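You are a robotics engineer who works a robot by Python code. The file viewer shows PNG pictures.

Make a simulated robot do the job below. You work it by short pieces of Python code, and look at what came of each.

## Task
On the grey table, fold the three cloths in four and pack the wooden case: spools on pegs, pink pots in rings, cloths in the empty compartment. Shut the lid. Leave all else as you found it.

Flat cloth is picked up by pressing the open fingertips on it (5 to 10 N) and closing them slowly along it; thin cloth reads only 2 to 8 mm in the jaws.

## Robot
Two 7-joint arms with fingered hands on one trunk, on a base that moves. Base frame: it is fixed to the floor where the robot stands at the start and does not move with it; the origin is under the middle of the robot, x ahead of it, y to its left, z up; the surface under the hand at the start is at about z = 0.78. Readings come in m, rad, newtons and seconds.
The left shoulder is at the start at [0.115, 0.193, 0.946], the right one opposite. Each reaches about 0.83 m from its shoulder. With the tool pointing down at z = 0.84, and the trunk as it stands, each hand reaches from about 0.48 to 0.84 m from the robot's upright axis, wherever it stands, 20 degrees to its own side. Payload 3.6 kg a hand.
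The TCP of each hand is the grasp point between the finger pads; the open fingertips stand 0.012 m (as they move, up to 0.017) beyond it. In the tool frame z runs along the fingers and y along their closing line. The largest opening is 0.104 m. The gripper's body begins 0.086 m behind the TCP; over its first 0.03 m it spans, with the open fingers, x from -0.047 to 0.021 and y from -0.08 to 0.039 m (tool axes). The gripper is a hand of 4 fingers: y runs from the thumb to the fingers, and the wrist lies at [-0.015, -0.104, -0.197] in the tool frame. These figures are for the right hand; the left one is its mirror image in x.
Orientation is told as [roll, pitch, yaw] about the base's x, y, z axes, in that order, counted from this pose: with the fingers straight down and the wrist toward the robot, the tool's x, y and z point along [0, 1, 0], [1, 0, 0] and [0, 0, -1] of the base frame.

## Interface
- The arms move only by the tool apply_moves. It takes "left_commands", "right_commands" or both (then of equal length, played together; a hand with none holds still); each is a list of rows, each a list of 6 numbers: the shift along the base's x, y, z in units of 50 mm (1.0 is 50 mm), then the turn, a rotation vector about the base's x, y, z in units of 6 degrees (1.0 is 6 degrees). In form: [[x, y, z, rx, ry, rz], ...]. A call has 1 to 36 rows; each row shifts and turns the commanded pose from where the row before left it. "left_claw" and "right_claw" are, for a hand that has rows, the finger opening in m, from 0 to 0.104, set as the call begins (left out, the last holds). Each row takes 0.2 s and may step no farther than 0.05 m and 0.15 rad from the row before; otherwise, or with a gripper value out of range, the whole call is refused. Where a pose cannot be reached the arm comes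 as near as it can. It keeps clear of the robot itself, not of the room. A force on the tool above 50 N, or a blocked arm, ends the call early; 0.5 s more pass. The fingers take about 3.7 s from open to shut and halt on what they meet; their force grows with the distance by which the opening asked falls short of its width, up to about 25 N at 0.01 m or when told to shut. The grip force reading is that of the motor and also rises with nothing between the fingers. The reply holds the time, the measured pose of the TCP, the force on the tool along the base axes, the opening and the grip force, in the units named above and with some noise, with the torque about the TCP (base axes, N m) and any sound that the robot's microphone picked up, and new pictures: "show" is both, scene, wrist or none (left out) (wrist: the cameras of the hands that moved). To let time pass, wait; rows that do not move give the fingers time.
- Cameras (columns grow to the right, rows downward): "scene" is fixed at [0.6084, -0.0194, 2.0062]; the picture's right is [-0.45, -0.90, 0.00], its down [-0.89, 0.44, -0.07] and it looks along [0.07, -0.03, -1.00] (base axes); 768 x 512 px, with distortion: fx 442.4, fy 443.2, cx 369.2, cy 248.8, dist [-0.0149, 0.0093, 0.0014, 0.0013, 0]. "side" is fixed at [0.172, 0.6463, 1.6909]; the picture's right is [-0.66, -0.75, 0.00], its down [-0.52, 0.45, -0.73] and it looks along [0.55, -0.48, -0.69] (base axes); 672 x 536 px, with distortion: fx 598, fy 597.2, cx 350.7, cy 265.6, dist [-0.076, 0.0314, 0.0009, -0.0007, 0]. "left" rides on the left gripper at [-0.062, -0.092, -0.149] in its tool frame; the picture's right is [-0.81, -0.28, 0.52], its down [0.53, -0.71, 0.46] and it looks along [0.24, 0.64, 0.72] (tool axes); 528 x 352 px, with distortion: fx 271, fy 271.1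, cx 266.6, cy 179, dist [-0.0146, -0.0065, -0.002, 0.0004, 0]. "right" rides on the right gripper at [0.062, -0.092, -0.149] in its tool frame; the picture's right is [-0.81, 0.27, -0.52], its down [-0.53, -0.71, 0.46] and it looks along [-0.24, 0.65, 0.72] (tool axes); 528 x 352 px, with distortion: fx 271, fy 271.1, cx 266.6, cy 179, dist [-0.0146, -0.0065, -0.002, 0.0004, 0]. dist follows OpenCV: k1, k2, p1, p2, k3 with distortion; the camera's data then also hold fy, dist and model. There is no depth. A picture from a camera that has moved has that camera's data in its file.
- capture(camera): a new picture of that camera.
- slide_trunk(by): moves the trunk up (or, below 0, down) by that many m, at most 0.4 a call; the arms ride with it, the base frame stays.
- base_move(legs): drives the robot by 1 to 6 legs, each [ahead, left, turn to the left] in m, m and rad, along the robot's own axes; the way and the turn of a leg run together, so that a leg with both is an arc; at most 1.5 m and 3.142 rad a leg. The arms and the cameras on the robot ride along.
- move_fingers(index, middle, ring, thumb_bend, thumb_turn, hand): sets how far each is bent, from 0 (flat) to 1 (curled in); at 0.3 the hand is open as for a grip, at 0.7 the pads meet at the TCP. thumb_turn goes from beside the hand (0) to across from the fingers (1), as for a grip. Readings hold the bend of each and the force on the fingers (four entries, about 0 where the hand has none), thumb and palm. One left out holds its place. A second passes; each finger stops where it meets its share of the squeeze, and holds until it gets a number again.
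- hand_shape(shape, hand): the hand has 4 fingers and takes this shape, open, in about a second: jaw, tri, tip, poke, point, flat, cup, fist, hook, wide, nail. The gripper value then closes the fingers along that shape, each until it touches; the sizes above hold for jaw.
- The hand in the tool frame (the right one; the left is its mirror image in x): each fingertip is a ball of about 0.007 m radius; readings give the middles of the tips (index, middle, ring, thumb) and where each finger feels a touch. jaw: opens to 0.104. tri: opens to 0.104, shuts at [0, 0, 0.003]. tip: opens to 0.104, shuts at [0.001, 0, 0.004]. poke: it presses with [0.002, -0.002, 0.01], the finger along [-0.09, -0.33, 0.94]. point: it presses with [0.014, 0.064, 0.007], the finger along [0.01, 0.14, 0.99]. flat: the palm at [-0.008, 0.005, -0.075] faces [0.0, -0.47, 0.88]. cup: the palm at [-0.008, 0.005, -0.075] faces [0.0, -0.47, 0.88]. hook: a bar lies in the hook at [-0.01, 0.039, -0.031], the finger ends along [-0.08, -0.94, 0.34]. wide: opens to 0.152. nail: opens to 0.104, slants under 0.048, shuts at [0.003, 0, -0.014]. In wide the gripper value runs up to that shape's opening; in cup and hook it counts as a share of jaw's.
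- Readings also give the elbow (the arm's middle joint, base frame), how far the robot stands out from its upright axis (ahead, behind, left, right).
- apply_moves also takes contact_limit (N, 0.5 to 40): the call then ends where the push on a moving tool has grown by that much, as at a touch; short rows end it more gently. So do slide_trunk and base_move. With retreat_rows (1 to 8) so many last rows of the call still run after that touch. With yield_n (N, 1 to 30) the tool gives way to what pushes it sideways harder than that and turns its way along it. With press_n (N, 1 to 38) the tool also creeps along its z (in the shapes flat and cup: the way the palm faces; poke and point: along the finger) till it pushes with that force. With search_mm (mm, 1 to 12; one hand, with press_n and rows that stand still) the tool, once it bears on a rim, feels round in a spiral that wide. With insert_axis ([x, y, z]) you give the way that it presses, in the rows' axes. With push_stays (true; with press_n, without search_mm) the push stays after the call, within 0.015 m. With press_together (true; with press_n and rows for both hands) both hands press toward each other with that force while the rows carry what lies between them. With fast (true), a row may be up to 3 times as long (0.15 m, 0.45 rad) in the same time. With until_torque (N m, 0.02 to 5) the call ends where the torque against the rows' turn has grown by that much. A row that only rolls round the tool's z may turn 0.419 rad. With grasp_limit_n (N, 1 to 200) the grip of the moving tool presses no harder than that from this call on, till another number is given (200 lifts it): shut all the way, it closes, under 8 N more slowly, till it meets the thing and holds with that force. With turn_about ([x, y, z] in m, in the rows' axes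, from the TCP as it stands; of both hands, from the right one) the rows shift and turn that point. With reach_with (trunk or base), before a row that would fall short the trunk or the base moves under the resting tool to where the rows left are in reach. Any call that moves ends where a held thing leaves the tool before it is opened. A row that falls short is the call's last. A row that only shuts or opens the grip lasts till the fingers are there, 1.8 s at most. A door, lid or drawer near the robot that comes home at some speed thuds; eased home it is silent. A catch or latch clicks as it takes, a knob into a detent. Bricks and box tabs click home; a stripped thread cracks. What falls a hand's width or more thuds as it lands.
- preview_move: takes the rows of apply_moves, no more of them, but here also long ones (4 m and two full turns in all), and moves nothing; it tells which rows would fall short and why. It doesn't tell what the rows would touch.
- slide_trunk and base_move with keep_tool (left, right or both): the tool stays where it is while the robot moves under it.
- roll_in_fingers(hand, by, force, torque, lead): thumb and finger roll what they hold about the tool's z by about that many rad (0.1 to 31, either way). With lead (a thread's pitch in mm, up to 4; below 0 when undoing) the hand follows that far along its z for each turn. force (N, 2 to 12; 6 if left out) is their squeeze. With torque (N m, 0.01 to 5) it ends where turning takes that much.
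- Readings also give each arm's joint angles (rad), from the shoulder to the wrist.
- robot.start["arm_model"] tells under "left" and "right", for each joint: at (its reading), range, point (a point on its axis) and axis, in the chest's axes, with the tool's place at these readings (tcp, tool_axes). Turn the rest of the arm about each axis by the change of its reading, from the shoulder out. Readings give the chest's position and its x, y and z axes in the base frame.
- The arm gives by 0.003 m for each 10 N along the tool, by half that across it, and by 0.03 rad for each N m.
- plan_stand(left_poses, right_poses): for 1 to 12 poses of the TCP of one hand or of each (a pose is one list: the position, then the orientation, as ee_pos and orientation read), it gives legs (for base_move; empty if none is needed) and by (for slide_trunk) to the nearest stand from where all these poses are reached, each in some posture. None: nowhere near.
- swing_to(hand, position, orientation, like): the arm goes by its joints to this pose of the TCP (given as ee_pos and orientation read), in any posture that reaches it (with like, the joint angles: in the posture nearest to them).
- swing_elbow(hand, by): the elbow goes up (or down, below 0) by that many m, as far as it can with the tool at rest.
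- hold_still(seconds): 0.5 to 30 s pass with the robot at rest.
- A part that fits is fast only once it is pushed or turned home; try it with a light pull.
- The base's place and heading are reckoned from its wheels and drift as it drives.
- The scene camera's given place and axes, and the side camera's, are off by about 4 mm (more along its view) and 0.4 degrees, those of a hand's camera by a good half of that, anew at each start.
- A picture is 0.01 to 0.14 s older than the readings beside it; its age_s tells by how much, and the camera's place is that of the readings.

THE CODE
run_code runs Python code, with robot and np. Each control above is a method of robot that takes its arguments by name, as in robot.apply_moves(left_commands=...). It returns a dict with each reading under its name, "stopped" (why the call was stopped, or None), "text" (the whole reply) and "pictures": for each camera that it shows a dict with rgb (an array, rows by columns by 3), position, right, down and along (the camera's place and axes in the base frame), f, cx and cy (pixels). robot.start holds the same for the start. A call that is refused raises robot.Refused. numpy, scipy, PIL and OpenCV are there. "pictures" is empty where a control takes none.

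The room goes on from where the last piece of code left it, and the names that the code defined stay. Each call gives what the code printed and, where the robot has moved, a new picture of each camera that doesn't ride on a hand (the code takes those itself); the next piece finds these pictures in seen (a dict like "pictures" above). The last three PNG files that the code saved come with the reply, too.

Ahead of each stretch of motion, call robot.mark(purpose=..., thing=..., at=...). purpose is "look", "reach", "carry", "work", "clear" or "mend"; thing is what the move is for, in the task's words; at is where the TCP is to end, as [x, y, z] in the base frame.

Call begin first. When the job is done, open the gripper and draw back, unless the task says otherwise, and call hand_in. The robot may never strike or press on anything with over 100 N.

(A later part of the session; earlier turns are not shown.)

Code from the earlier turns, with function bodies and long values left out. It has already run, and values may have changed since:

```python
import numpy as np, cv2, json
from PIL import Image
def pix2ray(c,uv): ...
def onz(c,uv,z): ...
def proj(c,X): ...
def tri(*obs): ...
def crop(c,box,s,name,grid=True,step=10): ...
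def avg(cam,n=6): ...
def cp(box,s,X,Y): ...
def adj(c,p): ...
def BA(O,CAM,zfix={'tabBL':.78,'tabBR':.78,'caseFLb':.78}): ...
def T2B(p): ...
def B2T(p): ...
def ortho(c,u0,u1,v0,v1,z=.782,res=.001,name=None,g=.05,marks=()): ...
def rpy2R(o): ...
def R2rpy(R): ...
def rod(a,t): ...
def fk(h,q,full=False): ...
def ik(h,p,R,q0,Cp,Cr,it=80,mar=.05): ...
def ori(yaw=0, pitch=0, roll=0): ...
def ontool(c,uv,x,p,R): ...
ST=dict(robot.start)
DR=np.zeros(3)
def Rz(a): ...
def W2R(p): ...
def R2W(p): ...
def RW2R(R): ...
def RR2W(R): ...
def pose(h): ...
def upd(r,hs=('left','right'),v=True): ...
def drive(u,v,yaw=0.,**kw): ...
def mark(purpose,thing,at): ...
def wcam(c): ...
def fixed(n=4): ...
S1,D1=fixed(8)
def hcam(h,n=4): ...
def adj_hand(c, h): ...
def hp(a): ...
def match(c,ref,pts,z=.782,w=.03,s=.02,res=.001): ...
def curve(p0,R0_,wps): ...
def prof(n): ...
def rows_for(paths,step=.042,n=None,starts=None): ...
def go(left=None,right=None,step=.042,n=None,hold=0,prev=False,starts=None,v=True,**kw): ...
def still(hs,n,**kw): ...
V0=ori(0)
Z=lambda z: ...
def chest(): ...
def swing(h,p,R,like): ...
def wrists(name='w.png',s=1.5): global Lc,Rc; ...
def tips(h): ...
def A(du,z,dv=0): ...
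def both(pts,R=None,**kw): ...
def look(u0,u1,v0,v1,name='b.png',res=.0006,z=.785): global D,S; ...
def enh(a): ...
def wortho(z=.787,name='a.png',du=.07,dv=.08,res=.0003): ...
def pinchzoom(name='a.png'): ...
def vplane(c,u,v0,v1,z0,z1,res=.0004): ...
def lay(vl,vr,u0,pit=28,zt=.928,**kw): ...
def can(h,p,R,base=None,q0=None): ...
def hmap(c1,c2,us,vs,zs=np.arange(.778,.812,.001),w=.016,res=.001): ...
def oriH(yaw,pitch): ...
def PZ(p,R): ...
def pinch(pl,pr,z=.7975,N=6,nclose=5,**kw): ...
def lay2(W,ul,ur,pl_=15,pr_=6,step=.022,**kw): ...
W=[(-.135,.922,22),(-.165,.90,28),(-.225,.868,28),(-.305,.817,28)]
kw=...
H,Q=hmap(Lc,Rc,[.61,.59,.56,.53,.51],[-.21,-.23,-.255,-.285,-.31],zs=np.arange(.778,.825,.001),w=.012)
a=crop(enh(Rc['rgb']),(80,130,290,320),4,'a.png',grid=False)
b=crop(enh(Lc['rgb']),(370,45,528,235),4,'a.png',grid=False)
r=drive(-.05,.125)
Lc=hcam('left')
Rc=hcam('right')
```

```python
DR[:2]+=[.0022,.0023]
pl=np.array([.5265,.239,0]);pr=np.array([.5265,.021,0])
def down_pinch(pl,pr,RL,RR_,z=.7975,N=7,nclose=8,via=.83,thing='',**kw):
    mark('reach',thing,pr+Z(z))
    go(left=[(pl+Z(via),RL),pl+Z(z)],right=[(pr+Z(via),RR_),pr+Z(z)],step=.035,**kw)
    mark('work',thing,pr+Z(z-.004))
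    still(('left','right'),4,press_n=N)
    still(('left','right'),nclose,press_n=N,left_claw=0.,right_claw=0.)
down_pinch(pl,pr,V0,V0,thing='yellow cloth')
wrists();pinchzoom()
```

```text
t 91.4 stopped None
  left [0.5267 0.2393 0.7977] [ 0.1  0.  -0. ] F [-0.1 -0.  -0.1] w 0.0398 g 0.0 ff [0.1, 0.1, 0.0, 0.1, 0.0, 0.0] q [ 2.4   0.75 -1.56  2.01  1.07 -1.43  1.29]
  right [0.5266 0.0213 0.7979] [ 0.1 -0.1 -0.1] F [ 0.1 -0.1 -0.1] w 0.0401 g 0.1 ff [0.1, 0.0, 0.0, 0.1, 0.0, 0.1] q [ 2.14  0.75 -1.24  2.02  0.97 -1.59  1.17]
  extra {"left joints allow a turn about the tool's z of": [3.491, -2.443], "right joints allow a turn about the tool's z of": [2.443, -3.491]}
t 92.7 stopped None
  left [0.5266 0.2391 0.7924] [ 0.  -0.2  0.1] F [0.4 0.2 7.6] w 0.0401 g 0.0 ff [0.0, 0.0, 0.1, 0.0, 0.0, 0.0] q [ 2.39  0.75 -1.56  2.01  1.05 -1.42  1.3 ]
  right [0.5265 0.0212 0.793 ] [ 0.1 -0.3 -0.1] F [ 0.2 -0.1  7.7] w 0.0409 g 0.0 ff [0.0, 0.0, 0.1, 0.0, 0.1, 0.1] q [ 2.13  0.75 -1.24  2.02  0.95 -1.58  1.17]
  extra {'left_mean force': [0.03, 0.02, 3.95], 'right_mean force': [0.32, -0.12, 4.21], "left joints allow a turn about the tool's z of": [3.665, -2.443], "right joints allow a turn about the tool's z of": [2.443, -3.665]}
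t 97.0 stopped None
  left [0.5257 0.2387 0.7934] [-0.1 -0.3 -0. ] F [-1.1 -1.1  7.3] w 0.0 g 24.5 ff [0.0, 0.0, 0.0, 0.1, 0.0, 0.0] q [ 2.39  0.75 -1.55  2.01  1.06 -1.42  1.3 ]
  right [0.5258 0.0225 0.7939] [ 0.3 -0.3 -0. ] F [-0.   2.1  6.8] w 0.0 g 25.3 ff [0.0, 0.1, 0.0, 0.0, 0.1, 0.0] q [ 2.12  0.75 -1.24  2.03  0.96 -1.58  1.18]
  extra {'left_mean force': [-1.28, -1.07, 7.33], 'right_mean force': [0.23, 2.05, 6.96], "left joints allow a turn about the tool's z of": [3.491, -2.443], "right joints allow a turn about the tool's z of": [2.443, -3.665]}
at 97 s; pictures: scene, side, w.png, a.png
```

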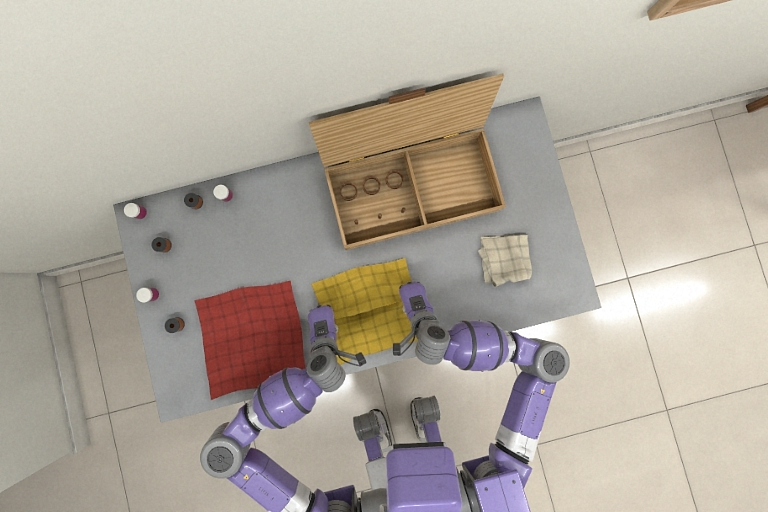

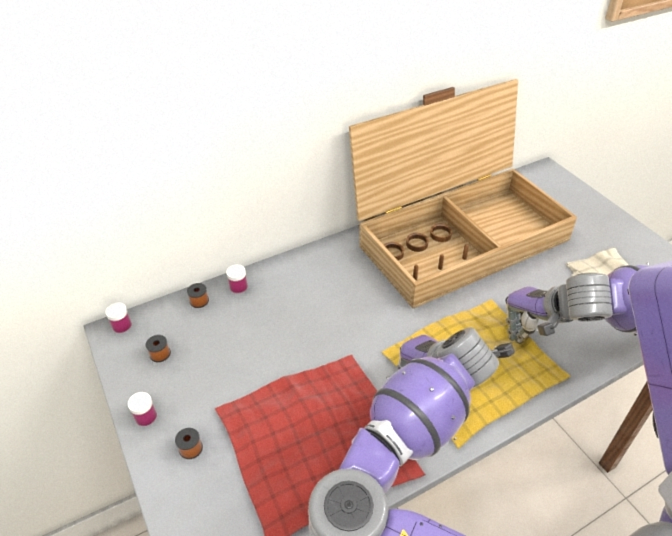

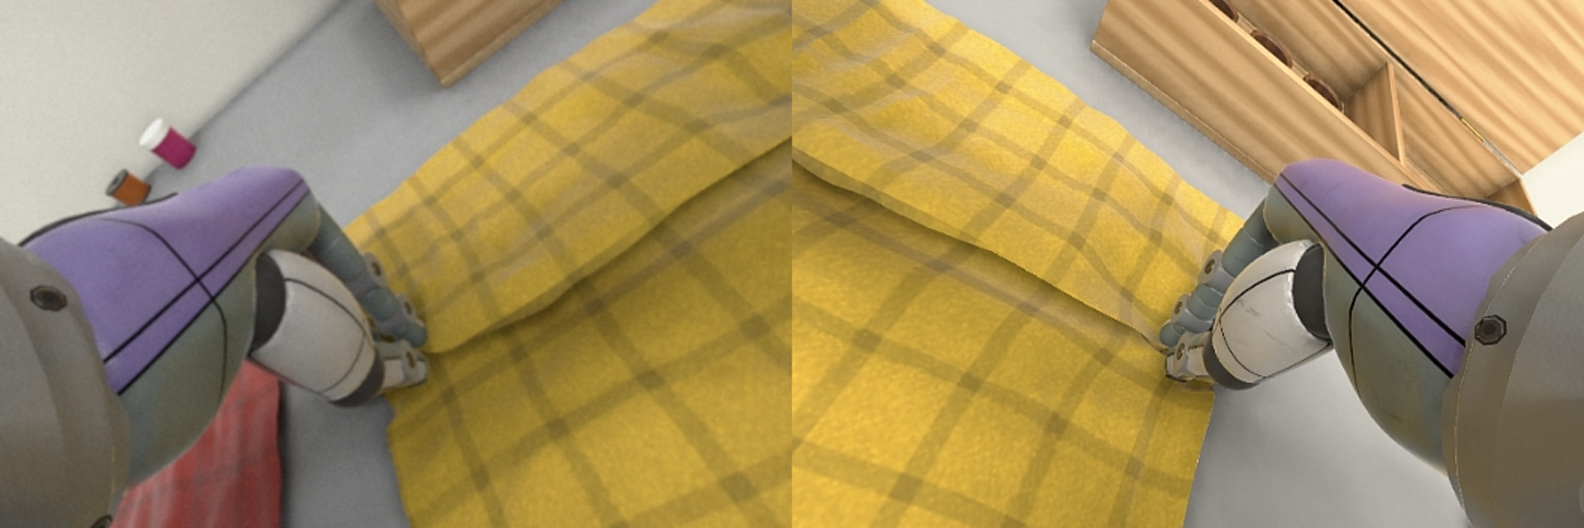

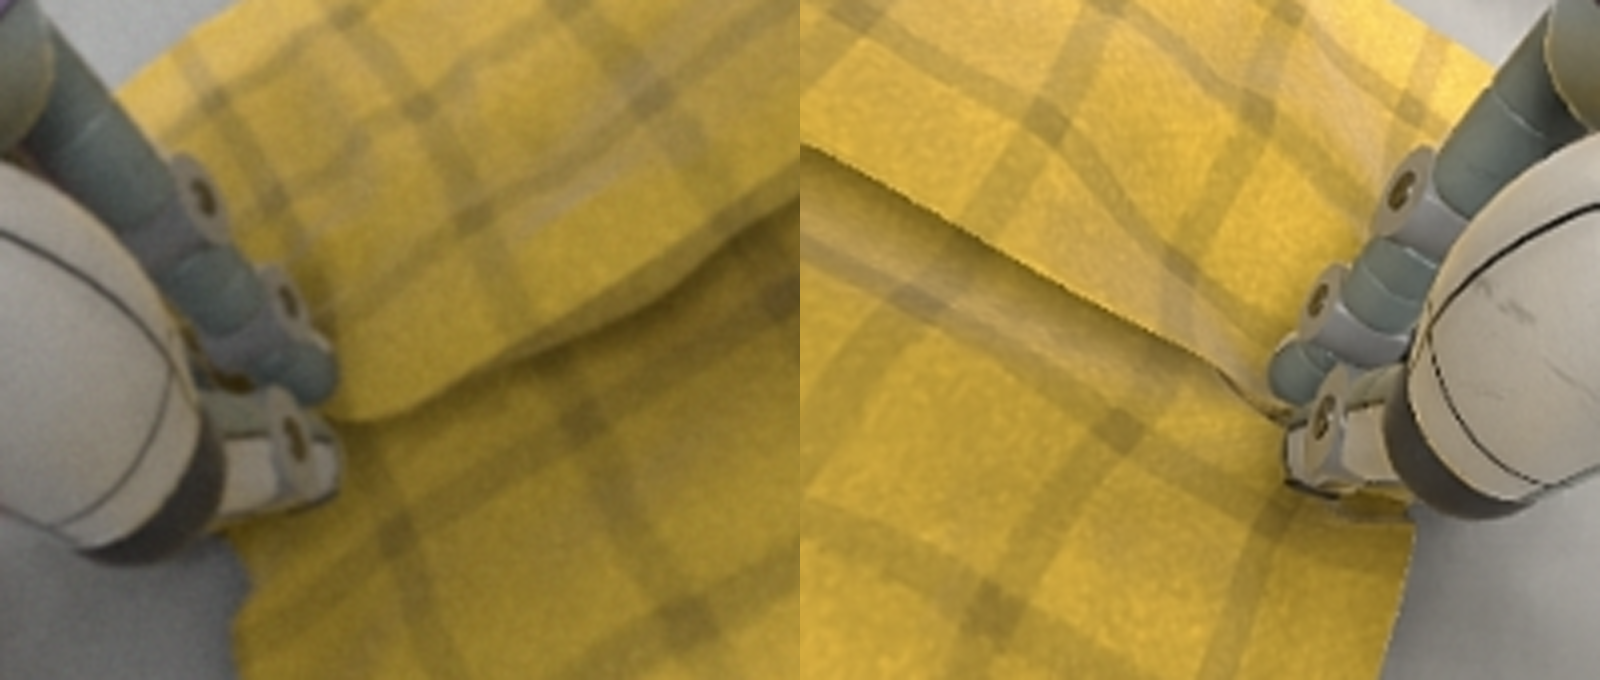

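```python
mark('work','yellow cloth',[.64,.022,.945])
def held(): return min(ST['left_gripper_force'],ST['right_gripper_force'])>15
vl,vr=.2375,.023
r=go(left=[[.529,vl,.825]],right=[[.529,vr,.825]],n=3)
if held():
    r=go(left=[[.555,vl,.89],[.64,vl,.945]],right=[[.555,vr,.89],[.64,vr,.945]],step=.026,hold=1)
wrists();S,D=fixed(2)
```

```text
t 98.2 stopped None
  left [0.5295 0.2382 0.8219] [ 0.1  0.  -0. ] F [-0.  -0.3 -0.2] w 0.0 g 24.9 ff [0.0, 0.1, 0.0, 0.0, 0.0, 0.1] q [ 2.43  0.74 -1.51  1.98  1.12 -1.47  1.26]
  right [0.5296 0.0221 0.8215] [ 0.1 -0.1 -0.1] F [ 0.1  0.3 -0.4] w 0.0 g 24.9 ff [0.1, 0.0, 0.0, 0.0, 0.0, 0.1] q [ 2.17  0.73 -1.2   1.99  1.01 -1.63  1.14]
  extra {"left joints allow a turn about the tool's z of": [3.316, -2.443], "right joints allow a turn about the tool's z of": [2.443, -3.491]}
t 100.7 stopped None
  left [0.6399 0.2378 0.9446] [ 0.  0. -0.] F [ 0.1 -0.3  0.1] w 0.0 g 25.6 ff [0.0, 0.0, 0.1, 0.0, 0.1, 0.0] q [ 2.61  0.45 -1.45  1.26  1.3  -1.46  0.81]
  right [0.64   0.0227 0.9445] [ 0.1 -0.1 -0. ] F [-0.   0.2 -0.5] w 0.0 g 25.3 ff [0.1, 0.0, 0.0, 0.0, 0.1, 0.0] q [ 2.44  0.45 -1.17  1.28  1.1  -1.61  0.74]
  extra {"left joints allow a turn about the tool's z of": [1.222, -1.222], "right joints allow a turn about the tool's z of": [1.222, -1.222]}
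at 103 s; pictures: scene, side, w.png
```

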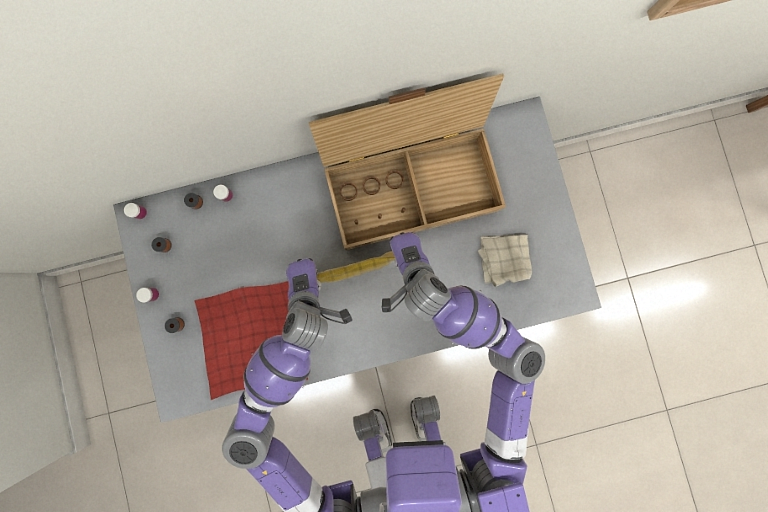

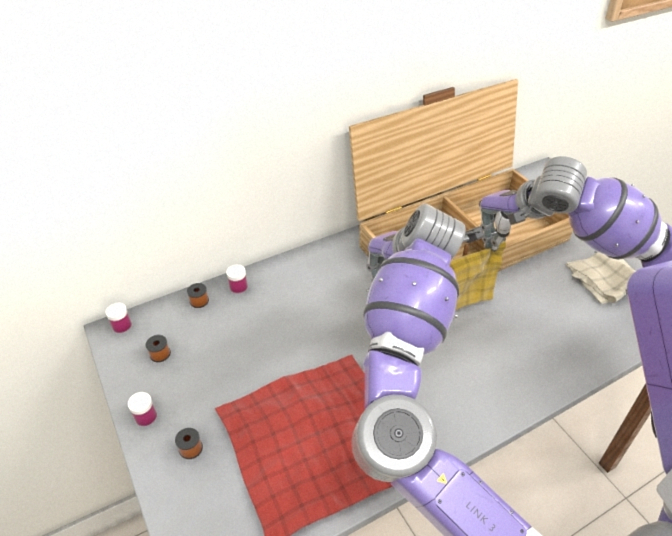

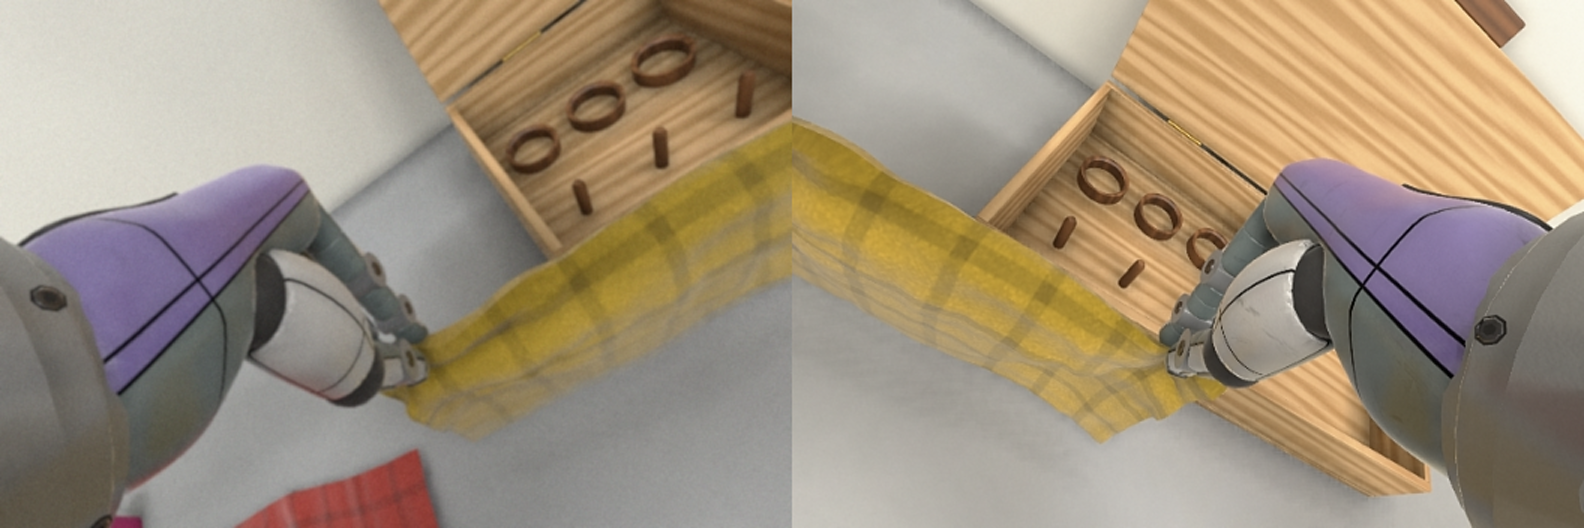

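```python
PEGVIEW=(hcam('left',6),hcam('right',6),DR.copy())
def lay1(vl,vr,u0,pit=24,**kw):
    W=[(u0-.008,.922,6),(u0-.04,.907,12),(u0-.10,.868,20),(u0-.16,.813,pit)]
    return go(left=[([u,vl,z],ori(0,p)) for u,z,p in W],right=[([u,vr,z],ori(0,p)) for u,z,p in W],step=.024,**kw)
mark('work','yellow cloth',[.48,vr,.813])
r=lay1(vl,vr,.64)
wrists();look(.42,.70,-.05,.31,res=.0005)
```

```text
t 105.4 stopped None
  left [0.4803 0.2374 0.8128] [ -0.3 -23.7   0.2] F [-0.3 -0.2 -0.2] w 0.0 g 25.4 ff [0.1, 0.0, 0.0, 0.0, 0.1, 0.1] q [ 2.35  0.84 -1.62  2.46  0.54 -1.59  1.63]
  right [0.4793 0.0232 0.813 ] [  0.1 -23.8  -0.1] F [ 0.1  0.1 -0.5] w 0.0 g 25.4 ff [0.0, 0.0, 0.1, 0.0, 0.1, 0.0] q [ 2.06  0.87 -1.32  2.48  0.48 -1.67  1.44]
  extra {"left joints allow a turn about the tool's z of": [4.538, -1.222], "right joints allow a turn about the tool's z of": [1.222, -4.538]}
at 105 s; pictures: scene, side, w.png, b.png
```

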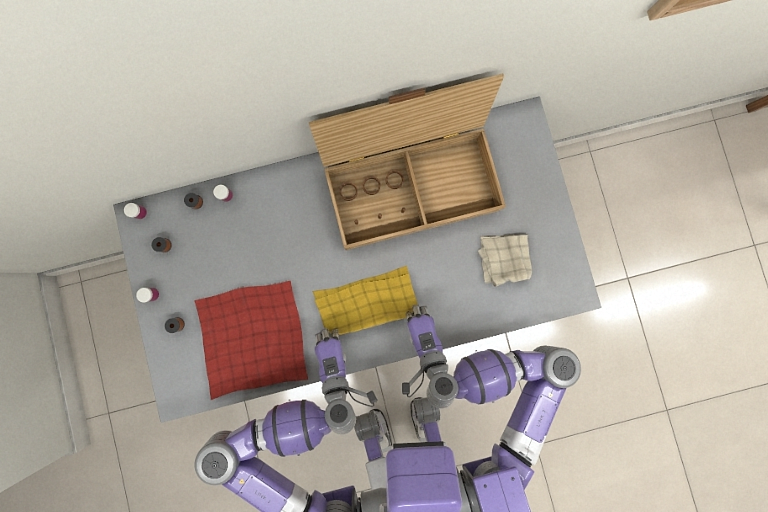

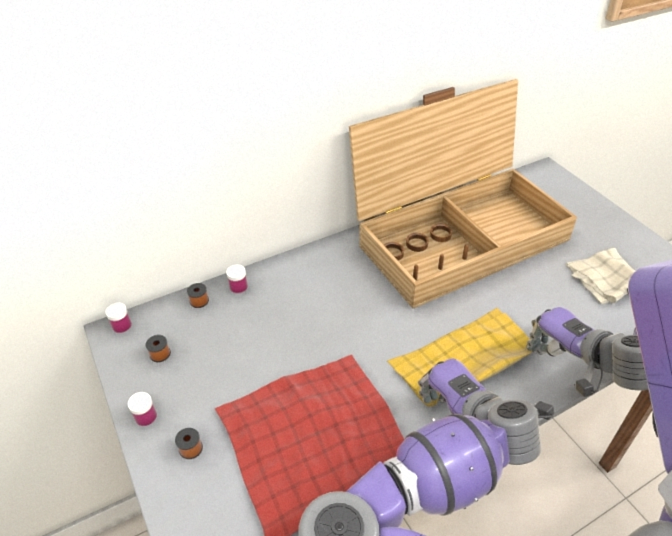

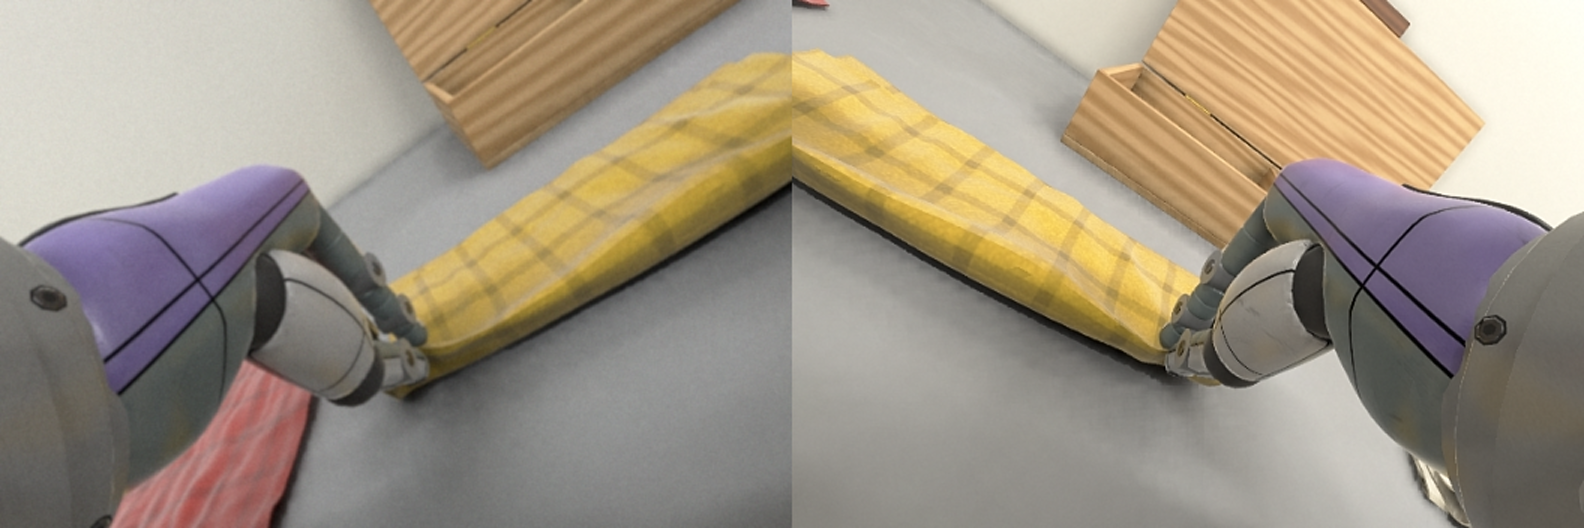

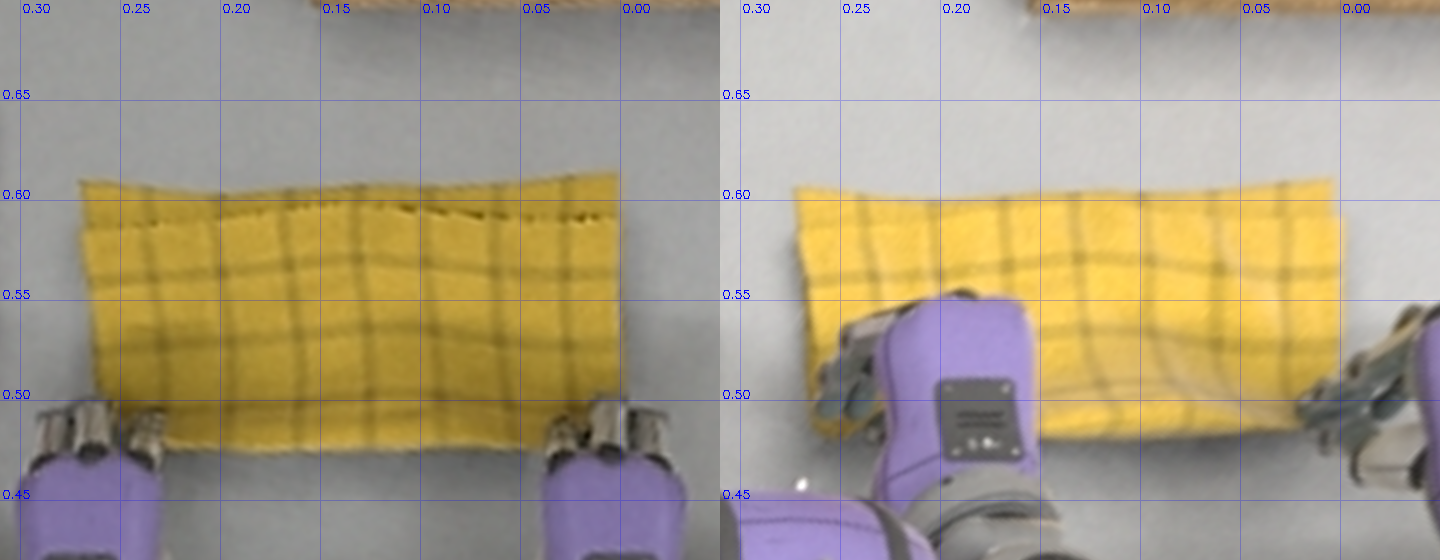

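```python
def regrip(vl,vr,u,pl,pr,pit=24,thing=''):
    mark('clear',thing,[u-.004,vr,.84])
    go(left=[([u-.005,vl,.816],ori(0,pit-1))],right=[([u-.005,vr,.816],ori(0,pit-1))],n=3,left_claw=.046,right_claw=.046,v=False)
    mark('reach',thing,pr+Z(.795))
    kw=dict(left=[([u-.005,vl,.845],ori(-10,18)),([pl[0],(vl+pl[1])/2,.865],ori(-55,12)),(pl+Z(.825),ori(-90,9))],
            right=[([u,vr,.845],ori(10,16)),([pr[0]-.012,(vr+pr[1])/2-.005,.865],ori(55,5)),(pr+Z(.825),ori(90,0))])
    r=go(**kw,prev=True)
    if 'every row' in r['text']: go(**kw,step=.048)
pl=np.array([.483,.131,0]);pr=np.array([.574,.133,0])
regrip(vl,vr,.48,pl,pr,thing='yellow cloth')
wrists();wortho(dv=.09);look(.42,.70,-.05,.31,res=.0005)
```

```text
15 every row is in reach
left fingertips at the last pose, as now bent (base frame): [[0.485, 0.005, 0.82], [0.502, 0.001, 0.823], [0.517, -0.002, 0.829], [0.504, 0.064, 0.822]]
right fingertips at the last pose, as now bent (base frame): [[0.586, 0.047, 0.821], [0.603, 0.043, 0.821], [0.619, 0.04, 0.825], [0.579, -0.015, 0.822]]
t 109.8 stopped None
  left [0.4823 0.1313 0.8254] [  8.9  -0.1 -90. ] F [-0.1  0.1 -0.1] w 0.0466 g 0.1 ff [0.1, 0.0, 0.0, 0.1, 0.0, 0.0] q [ 2.4   0.62 -1.48  1.78  1.83 -1.06 -0.48]
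  right [0.5732 0.1332 0.825 ] [ 0.2 -0.1 89.9] F [ 0.1 -0.3 -0.2] w 0.0454 g 0.0 ff [0.0, 0.1, 0.1, 0.1, 0.0, 0.1] q [ 2.2   0.34 -1.14  1.12  1.79 -1.45 -0.78]
  extra {"left joints allow a turn about the tool's z of": [1.571, -2.443], "right joints allow a turn about the tool's z of": [1.222, -0.524]}
at 110 s; pictures: scene, side, w.png, a.png, b.png
```

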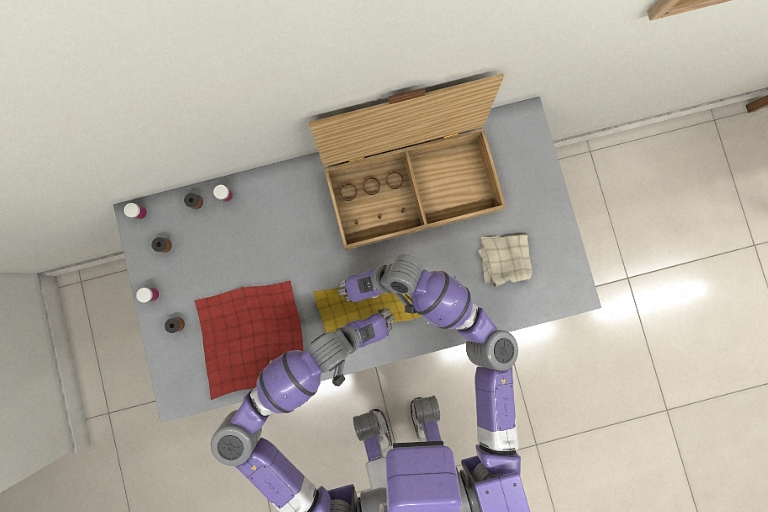

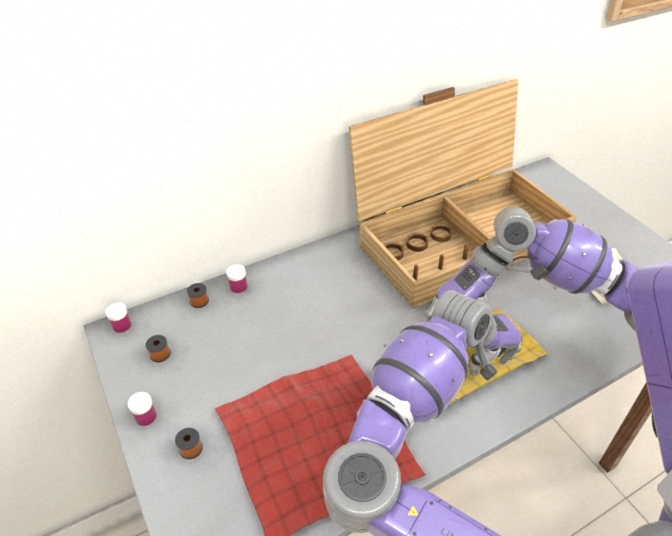

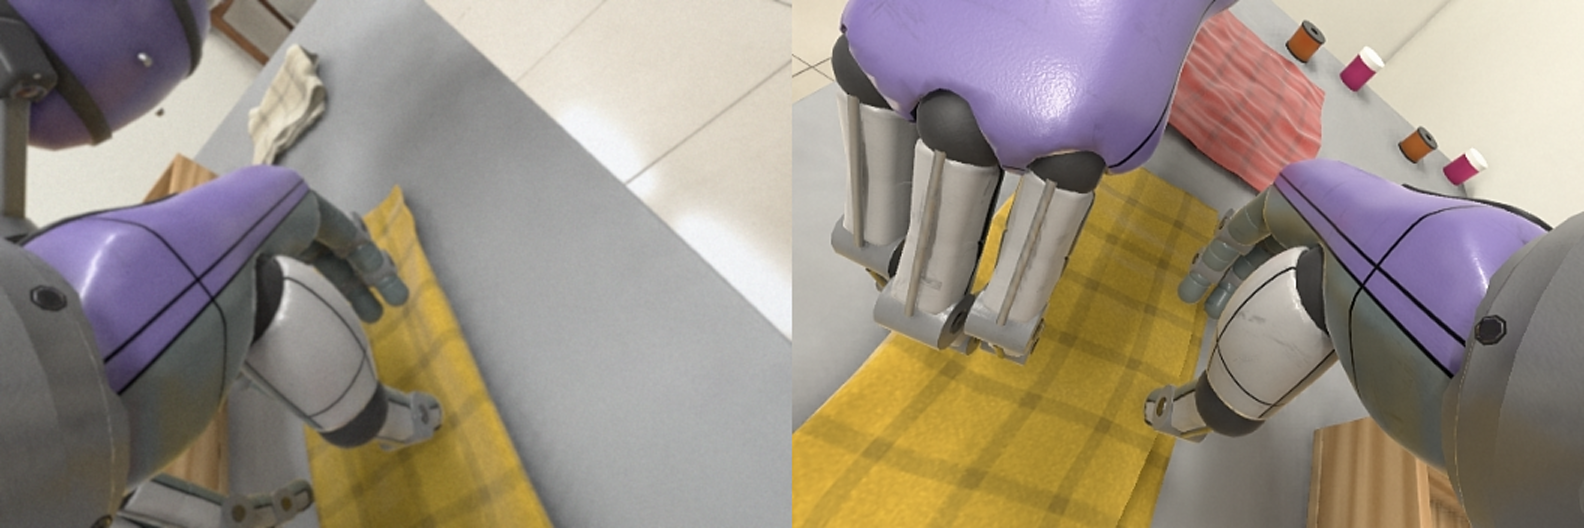

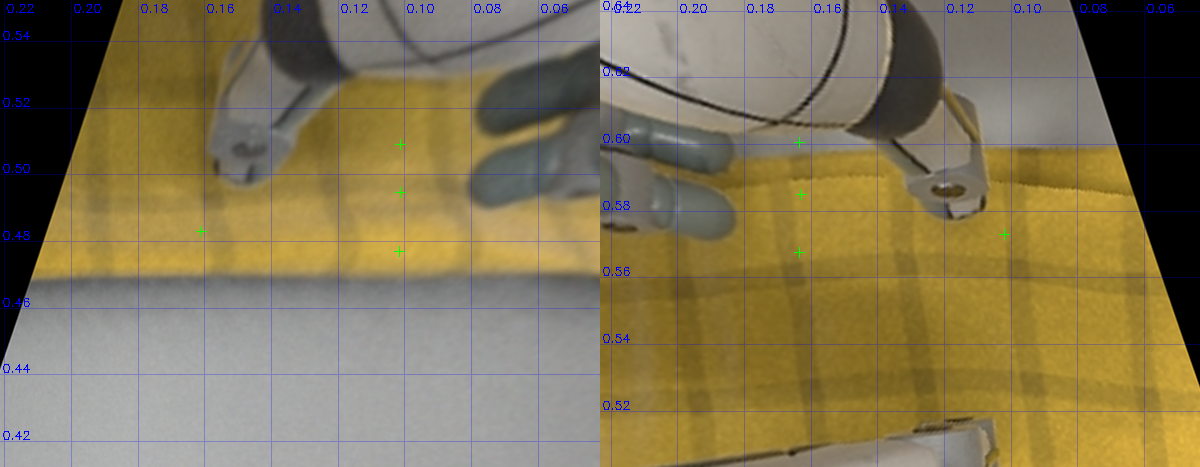

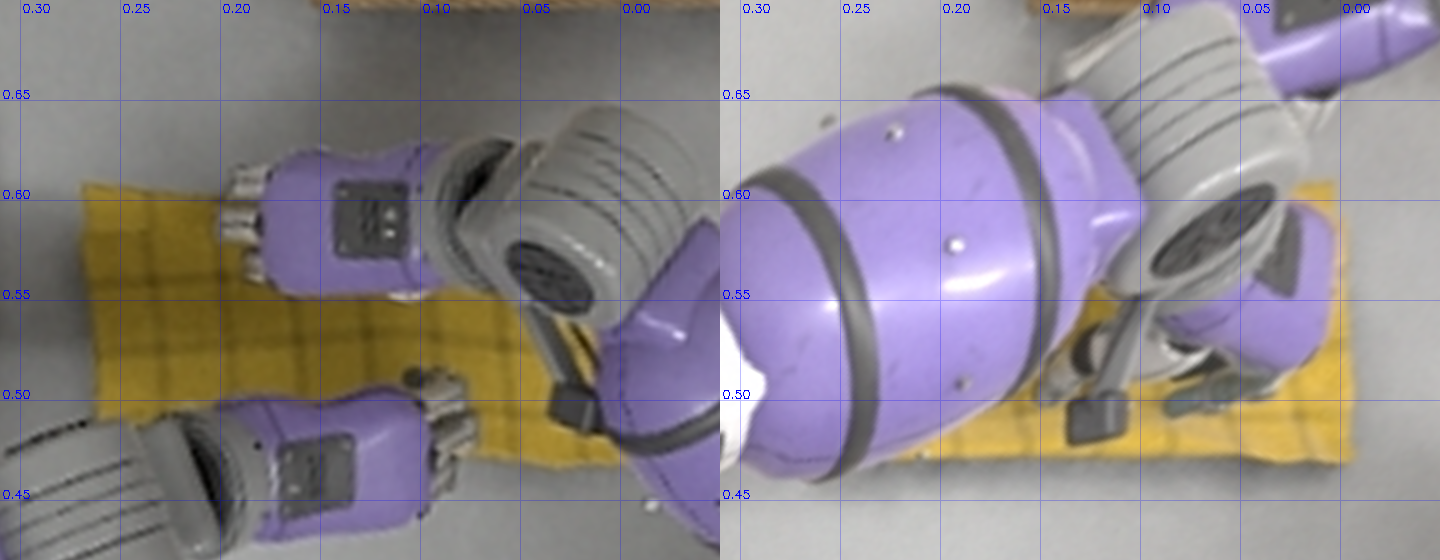

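```python
pl=np.array([.484,.126,0]);pr=np.array([.573,.133,0])
down_pinch(pl,pr,ori(-90,9),ori(90,0),z=.798,N=8,nclose=9,via=.812,thing='yellow cloth',left_claw=.051,right_claw=.051)
pinchzoom_=lambda: (wrists(),pinchzoom())
pinchzoom_()
a,b=pose('left')[0],pose('right')[0]
mark('work','yellow cloth',[.605,.17,.935])
r=go(left=[[a[0]+.002,a[1]+.002,.826]],right=[[b[0],b[1],.827]],n=3)
if held():
    r=go(left=[([.50,.14,.89],ori(-90,12)),([.52,.17,.935],ori(-90,15))],right=[([.584,.142,.89],ori(90,3)),([.604,.17,.935],ori(90,6))],step=.026,hold=1)
wrists();S,D=fixed(2)
```

```text
t 110.5 stopped None
  left [0.4843 0.1261 0.7978] [  8.9  -0.1 -89.9] F [-0.2 -0.  -0.3] w 0.0502 g 0.1 ff [0.0, 0.0, 0.1, 0.1, 0.0, 0.0] q [ 2.35  0.61 -1.51  1.79  1.78 -1.01 -0.48]
  right [0.5737 0.133  0.7976] [-0.3  0.  89.9] F [ 0.2 -0.3 -0.5] w 0.0497 g 0.1 ff [0.0, 0.0, 0.1, 0.0, 0.1, 0.1] q [ 2.17  0.35 -1.18  1.15  1.78 -1.39 -0.8 ]
  extra {"left joints allow a turn about the tool's z of": [1.571, -2.443], "right joints allow a turn about the tool's z of": [1.222, -0.524]}
t 111.9 stopped None
  left [0.4855 0.1255 0.7932] [  9.   -0.7 -89.9] F [-0.5  0.9  8.3] w 0.0506 g 0.0 ff [0.0, 0.0, 0.0, 0.0, 0.0, 0.0] q [ 2.34  0.62 -1.51  1.78  1.78 -1.   -0.49]
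  right [0.5737 0.1336 0.7941] [-0.6 -0.2 89.8] F [ 0.9 -0.6  7.9] w 0.0502 g 0.2 ff [0.1, 0.0, 0.1, 0.1, 0.0, 0.0] q [ 2.15  0.36 -1.17  1.16  1.78 -1.38 -0.8 ]
  extra {'left_mean force': [-0.4, 0.6, 5.01], 'right_mean force': [0.55, -0.68, 5.38], "left joints allow a turn about the tool's z of": [1.571, -2.443], "right joints allow a turn about the tool's z of": [1.222, -0.524]}
t 116.8 stopped None
  left [0.4854 0.1256 0.7926] [  9.3   0.1 -89.9] F [-0.2 -0.4  8. ] w 0.0011 g 24.8 ff [0.1, 0.0, 0.1, 0.1, 0.0, 0.0] q [ 2.34  0.61 -1.51  1.78  1.77 -1.   -0.48]
  right [0.5725 0.1339 0.7944] [-0.5 -0.2 89.9] F [-1.8  0.2  7.5] w 0.0 g 25.3 ff [0.1, 0.1, 0.0, 0.1, 0.0, 0.0] q [ 2.15  0.36 -1.17  1.16  1.78 -1.38 -0.8 ]
  extra {'left_mean force': [0.06, -0.39, 7.58], 'right_mean force': [-1.82, 0.65, 7.64], "left joints allow a turn about the tool's z of": [1.571, -2.443], "right joints allow a turn about the tool's z of": [1.222, -0.524]}
t 117.8 stopped None
  left [0.4882 0.1281 0.8214] [  8.9   0.3 -89.9] F [2.2 0.1 0.5] w 0.0014 g 24.6 ff [0.0, 0.0, 0.1, 0.0, 0.0, 0.1] q [ 2.38  0.6  -1.47  1.76  1.82 -1.07 -0.48]
  right [0.5736 0.1328 0.8209] [-0.3  0.  89.8] F [-2.5 -0.  -1. ] w 0.0 g 24.6 ff [0.0, 0.1, 0.0, 0.0, 0.1, 0.0] q [ 2.2   0.34 -1.15  1.14  1.79 -1.43 -0.78]
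  extra {"left joints allow a turn about the tool's z of": [1.571, -2.443], "right joints allow a turn about the tool's z of": [1.222, -0.524]}
t 119.8 stopped None
  left [0.52   0.17   0.9347] [ 14.8  -0.2 -90.4] F [ 0.1 -0.2 -0.4] w 0.0014 g 25.1 ff [0.0, 0.0, 0.0, 0.0, 0.1, 0.1] q [ 2.55  0.62 -1.36  1.58  1.96 -1.25 -0.65]
  right [0.6034 0.17   0.9352] [-6.1  0.2 90.3] F [-0.4 -0.3 -0.6] w 0.0 g 25.3 ff [0.0, 0.0, 0.1, 0.1, 0.1, 0.1] q [ 2.47  0.11 -1.13  0.73  1.8  -1.54 -0.9 ]
  extra {"left joints allow a turn about the tool's z of": [1.571, -2.269], "right joints allow a turn about the tool's z of": [1.222, -0.175]}
at 122 s; pictures: scene, side, a.png, w.png
```

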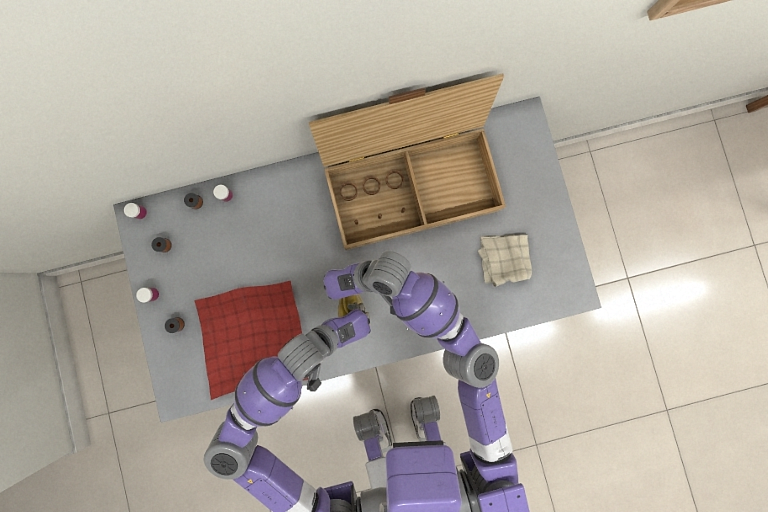

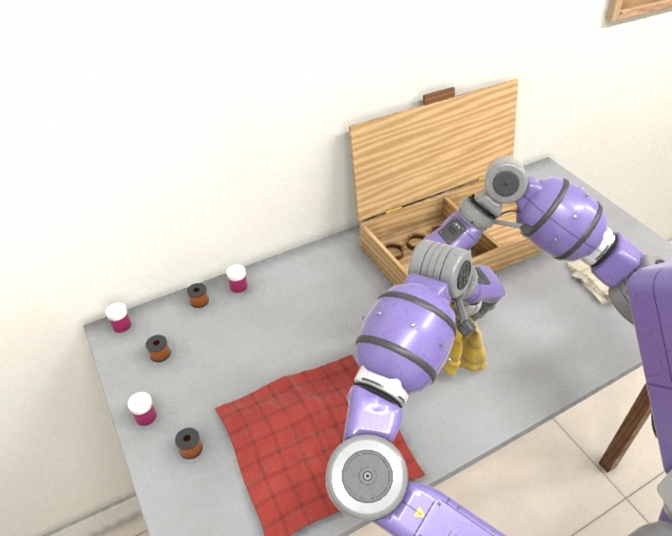

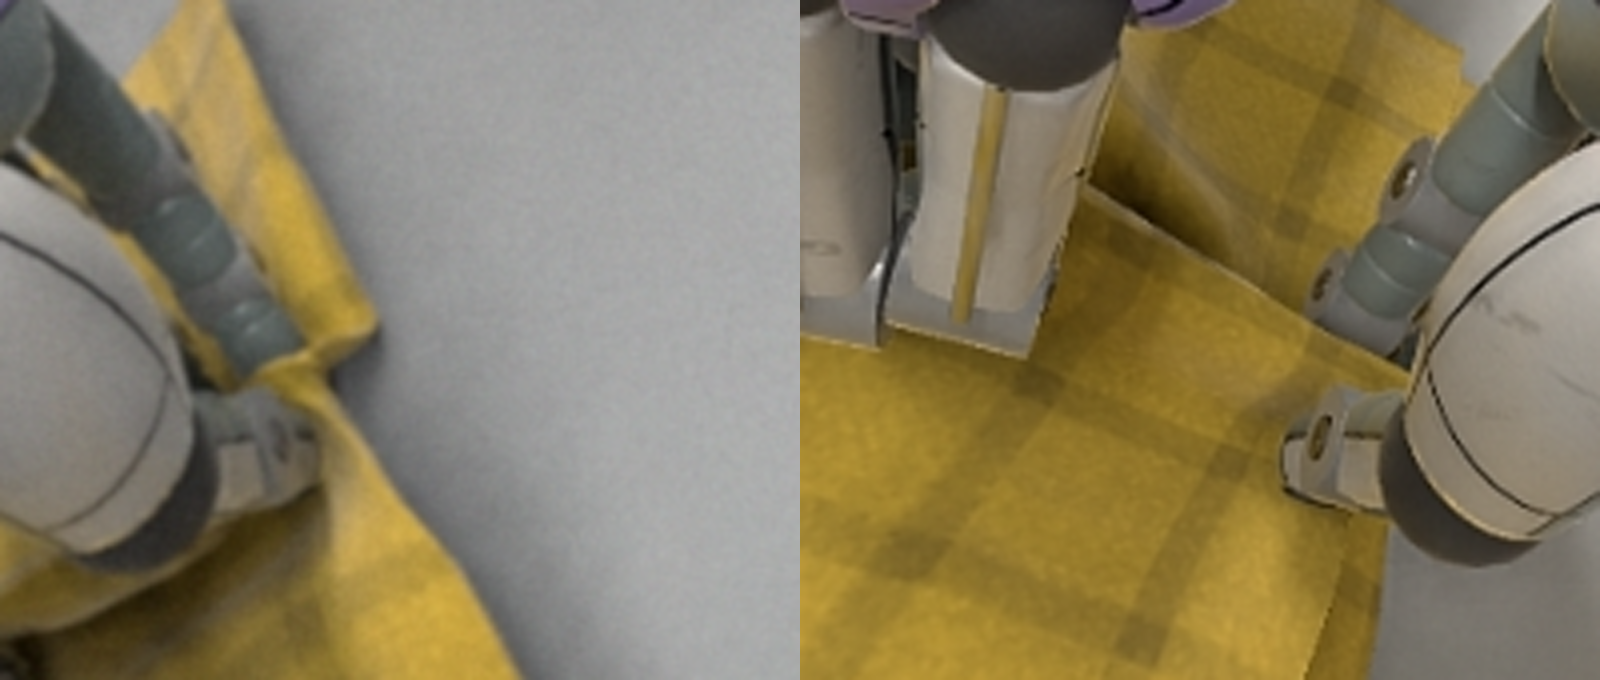

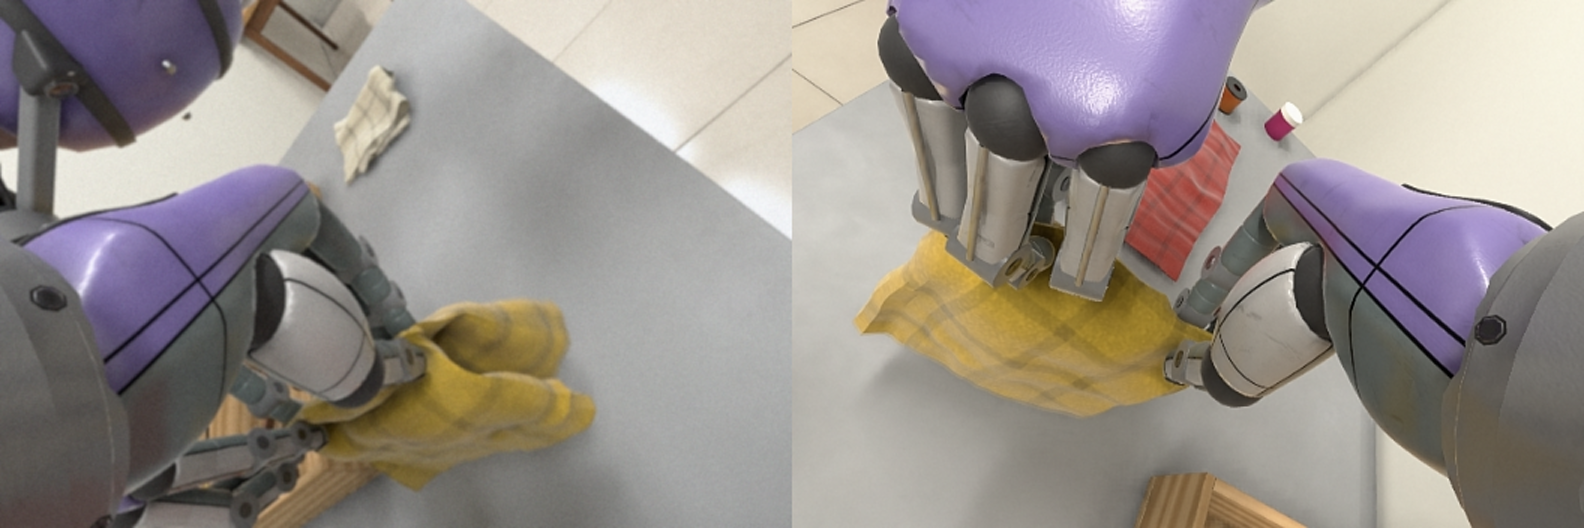

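```python
W=[(.165,.922,22),(.135,.90,28),(.075,.868,28),(-.005,.817,28)]
r=lay2(W,.52,.605,pl_=12,prev=True)
if 'every row' not in r['text']: r=lay2(W,.52,.605,pl_=15,prev=True);PLP=15
else: PLP=12
if 'every row' in r['text']:
    mark('work','yellow cloth',[.605,-.005,.817])
    r=lay2(W,.52,.605,pl_=PLP,step=.026)
    wrists();look(.42,.72,-.1,.22,res=.0005)
```

```text
17 every row is in reach
left fingertips at the last pose, as now bent (base frame): [[0.5, -0.113, 0.811], [0.512, -0.112, 0.812], [0.531, -0.118, 0.821], [0.506, -0.1, 0.819]]
right fingertips at the last pose, as now bent (base frame): [[0.585, -0.117, 0.815], [0.603, -0.123, 0.817], [0.614, -0.133, 0.819], [0.588, -0.134, 0.81]]
t 125.4 stopped None
  left [ 0.5196 -0.0052  0.8167] [ 12.3  28.3 -89.9] F [ 0.6 -0.3  0.8] w 0.0013 g 24.5 ff [0.1, 0.0, 0.0, 0.0, 0.1, 0.0] q [ 2.53 -0.17 -1.63  1.01  1.74 -1.4  -0.5 ]
  right [ 0.6056 -0.0049  0.817 ] [ -5.7 -28.2  89.7] F [-1.1  0.4 -0.9] w 0.0 g 24.4 ff [0.0, 0.0, 0.1, 0.0, 0.0, 0.1] q [ 1.94  0.62 -0.81  1.    2.09 -1.44 -1.29]
  extra {"left joints allow a turn about the tool's z of": [0.349, -1.745], "right joints allow a turn about the tool's z of": [1.222, -0.524]}
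at 125 s; pictures: scene, side, w.png, b.png
```

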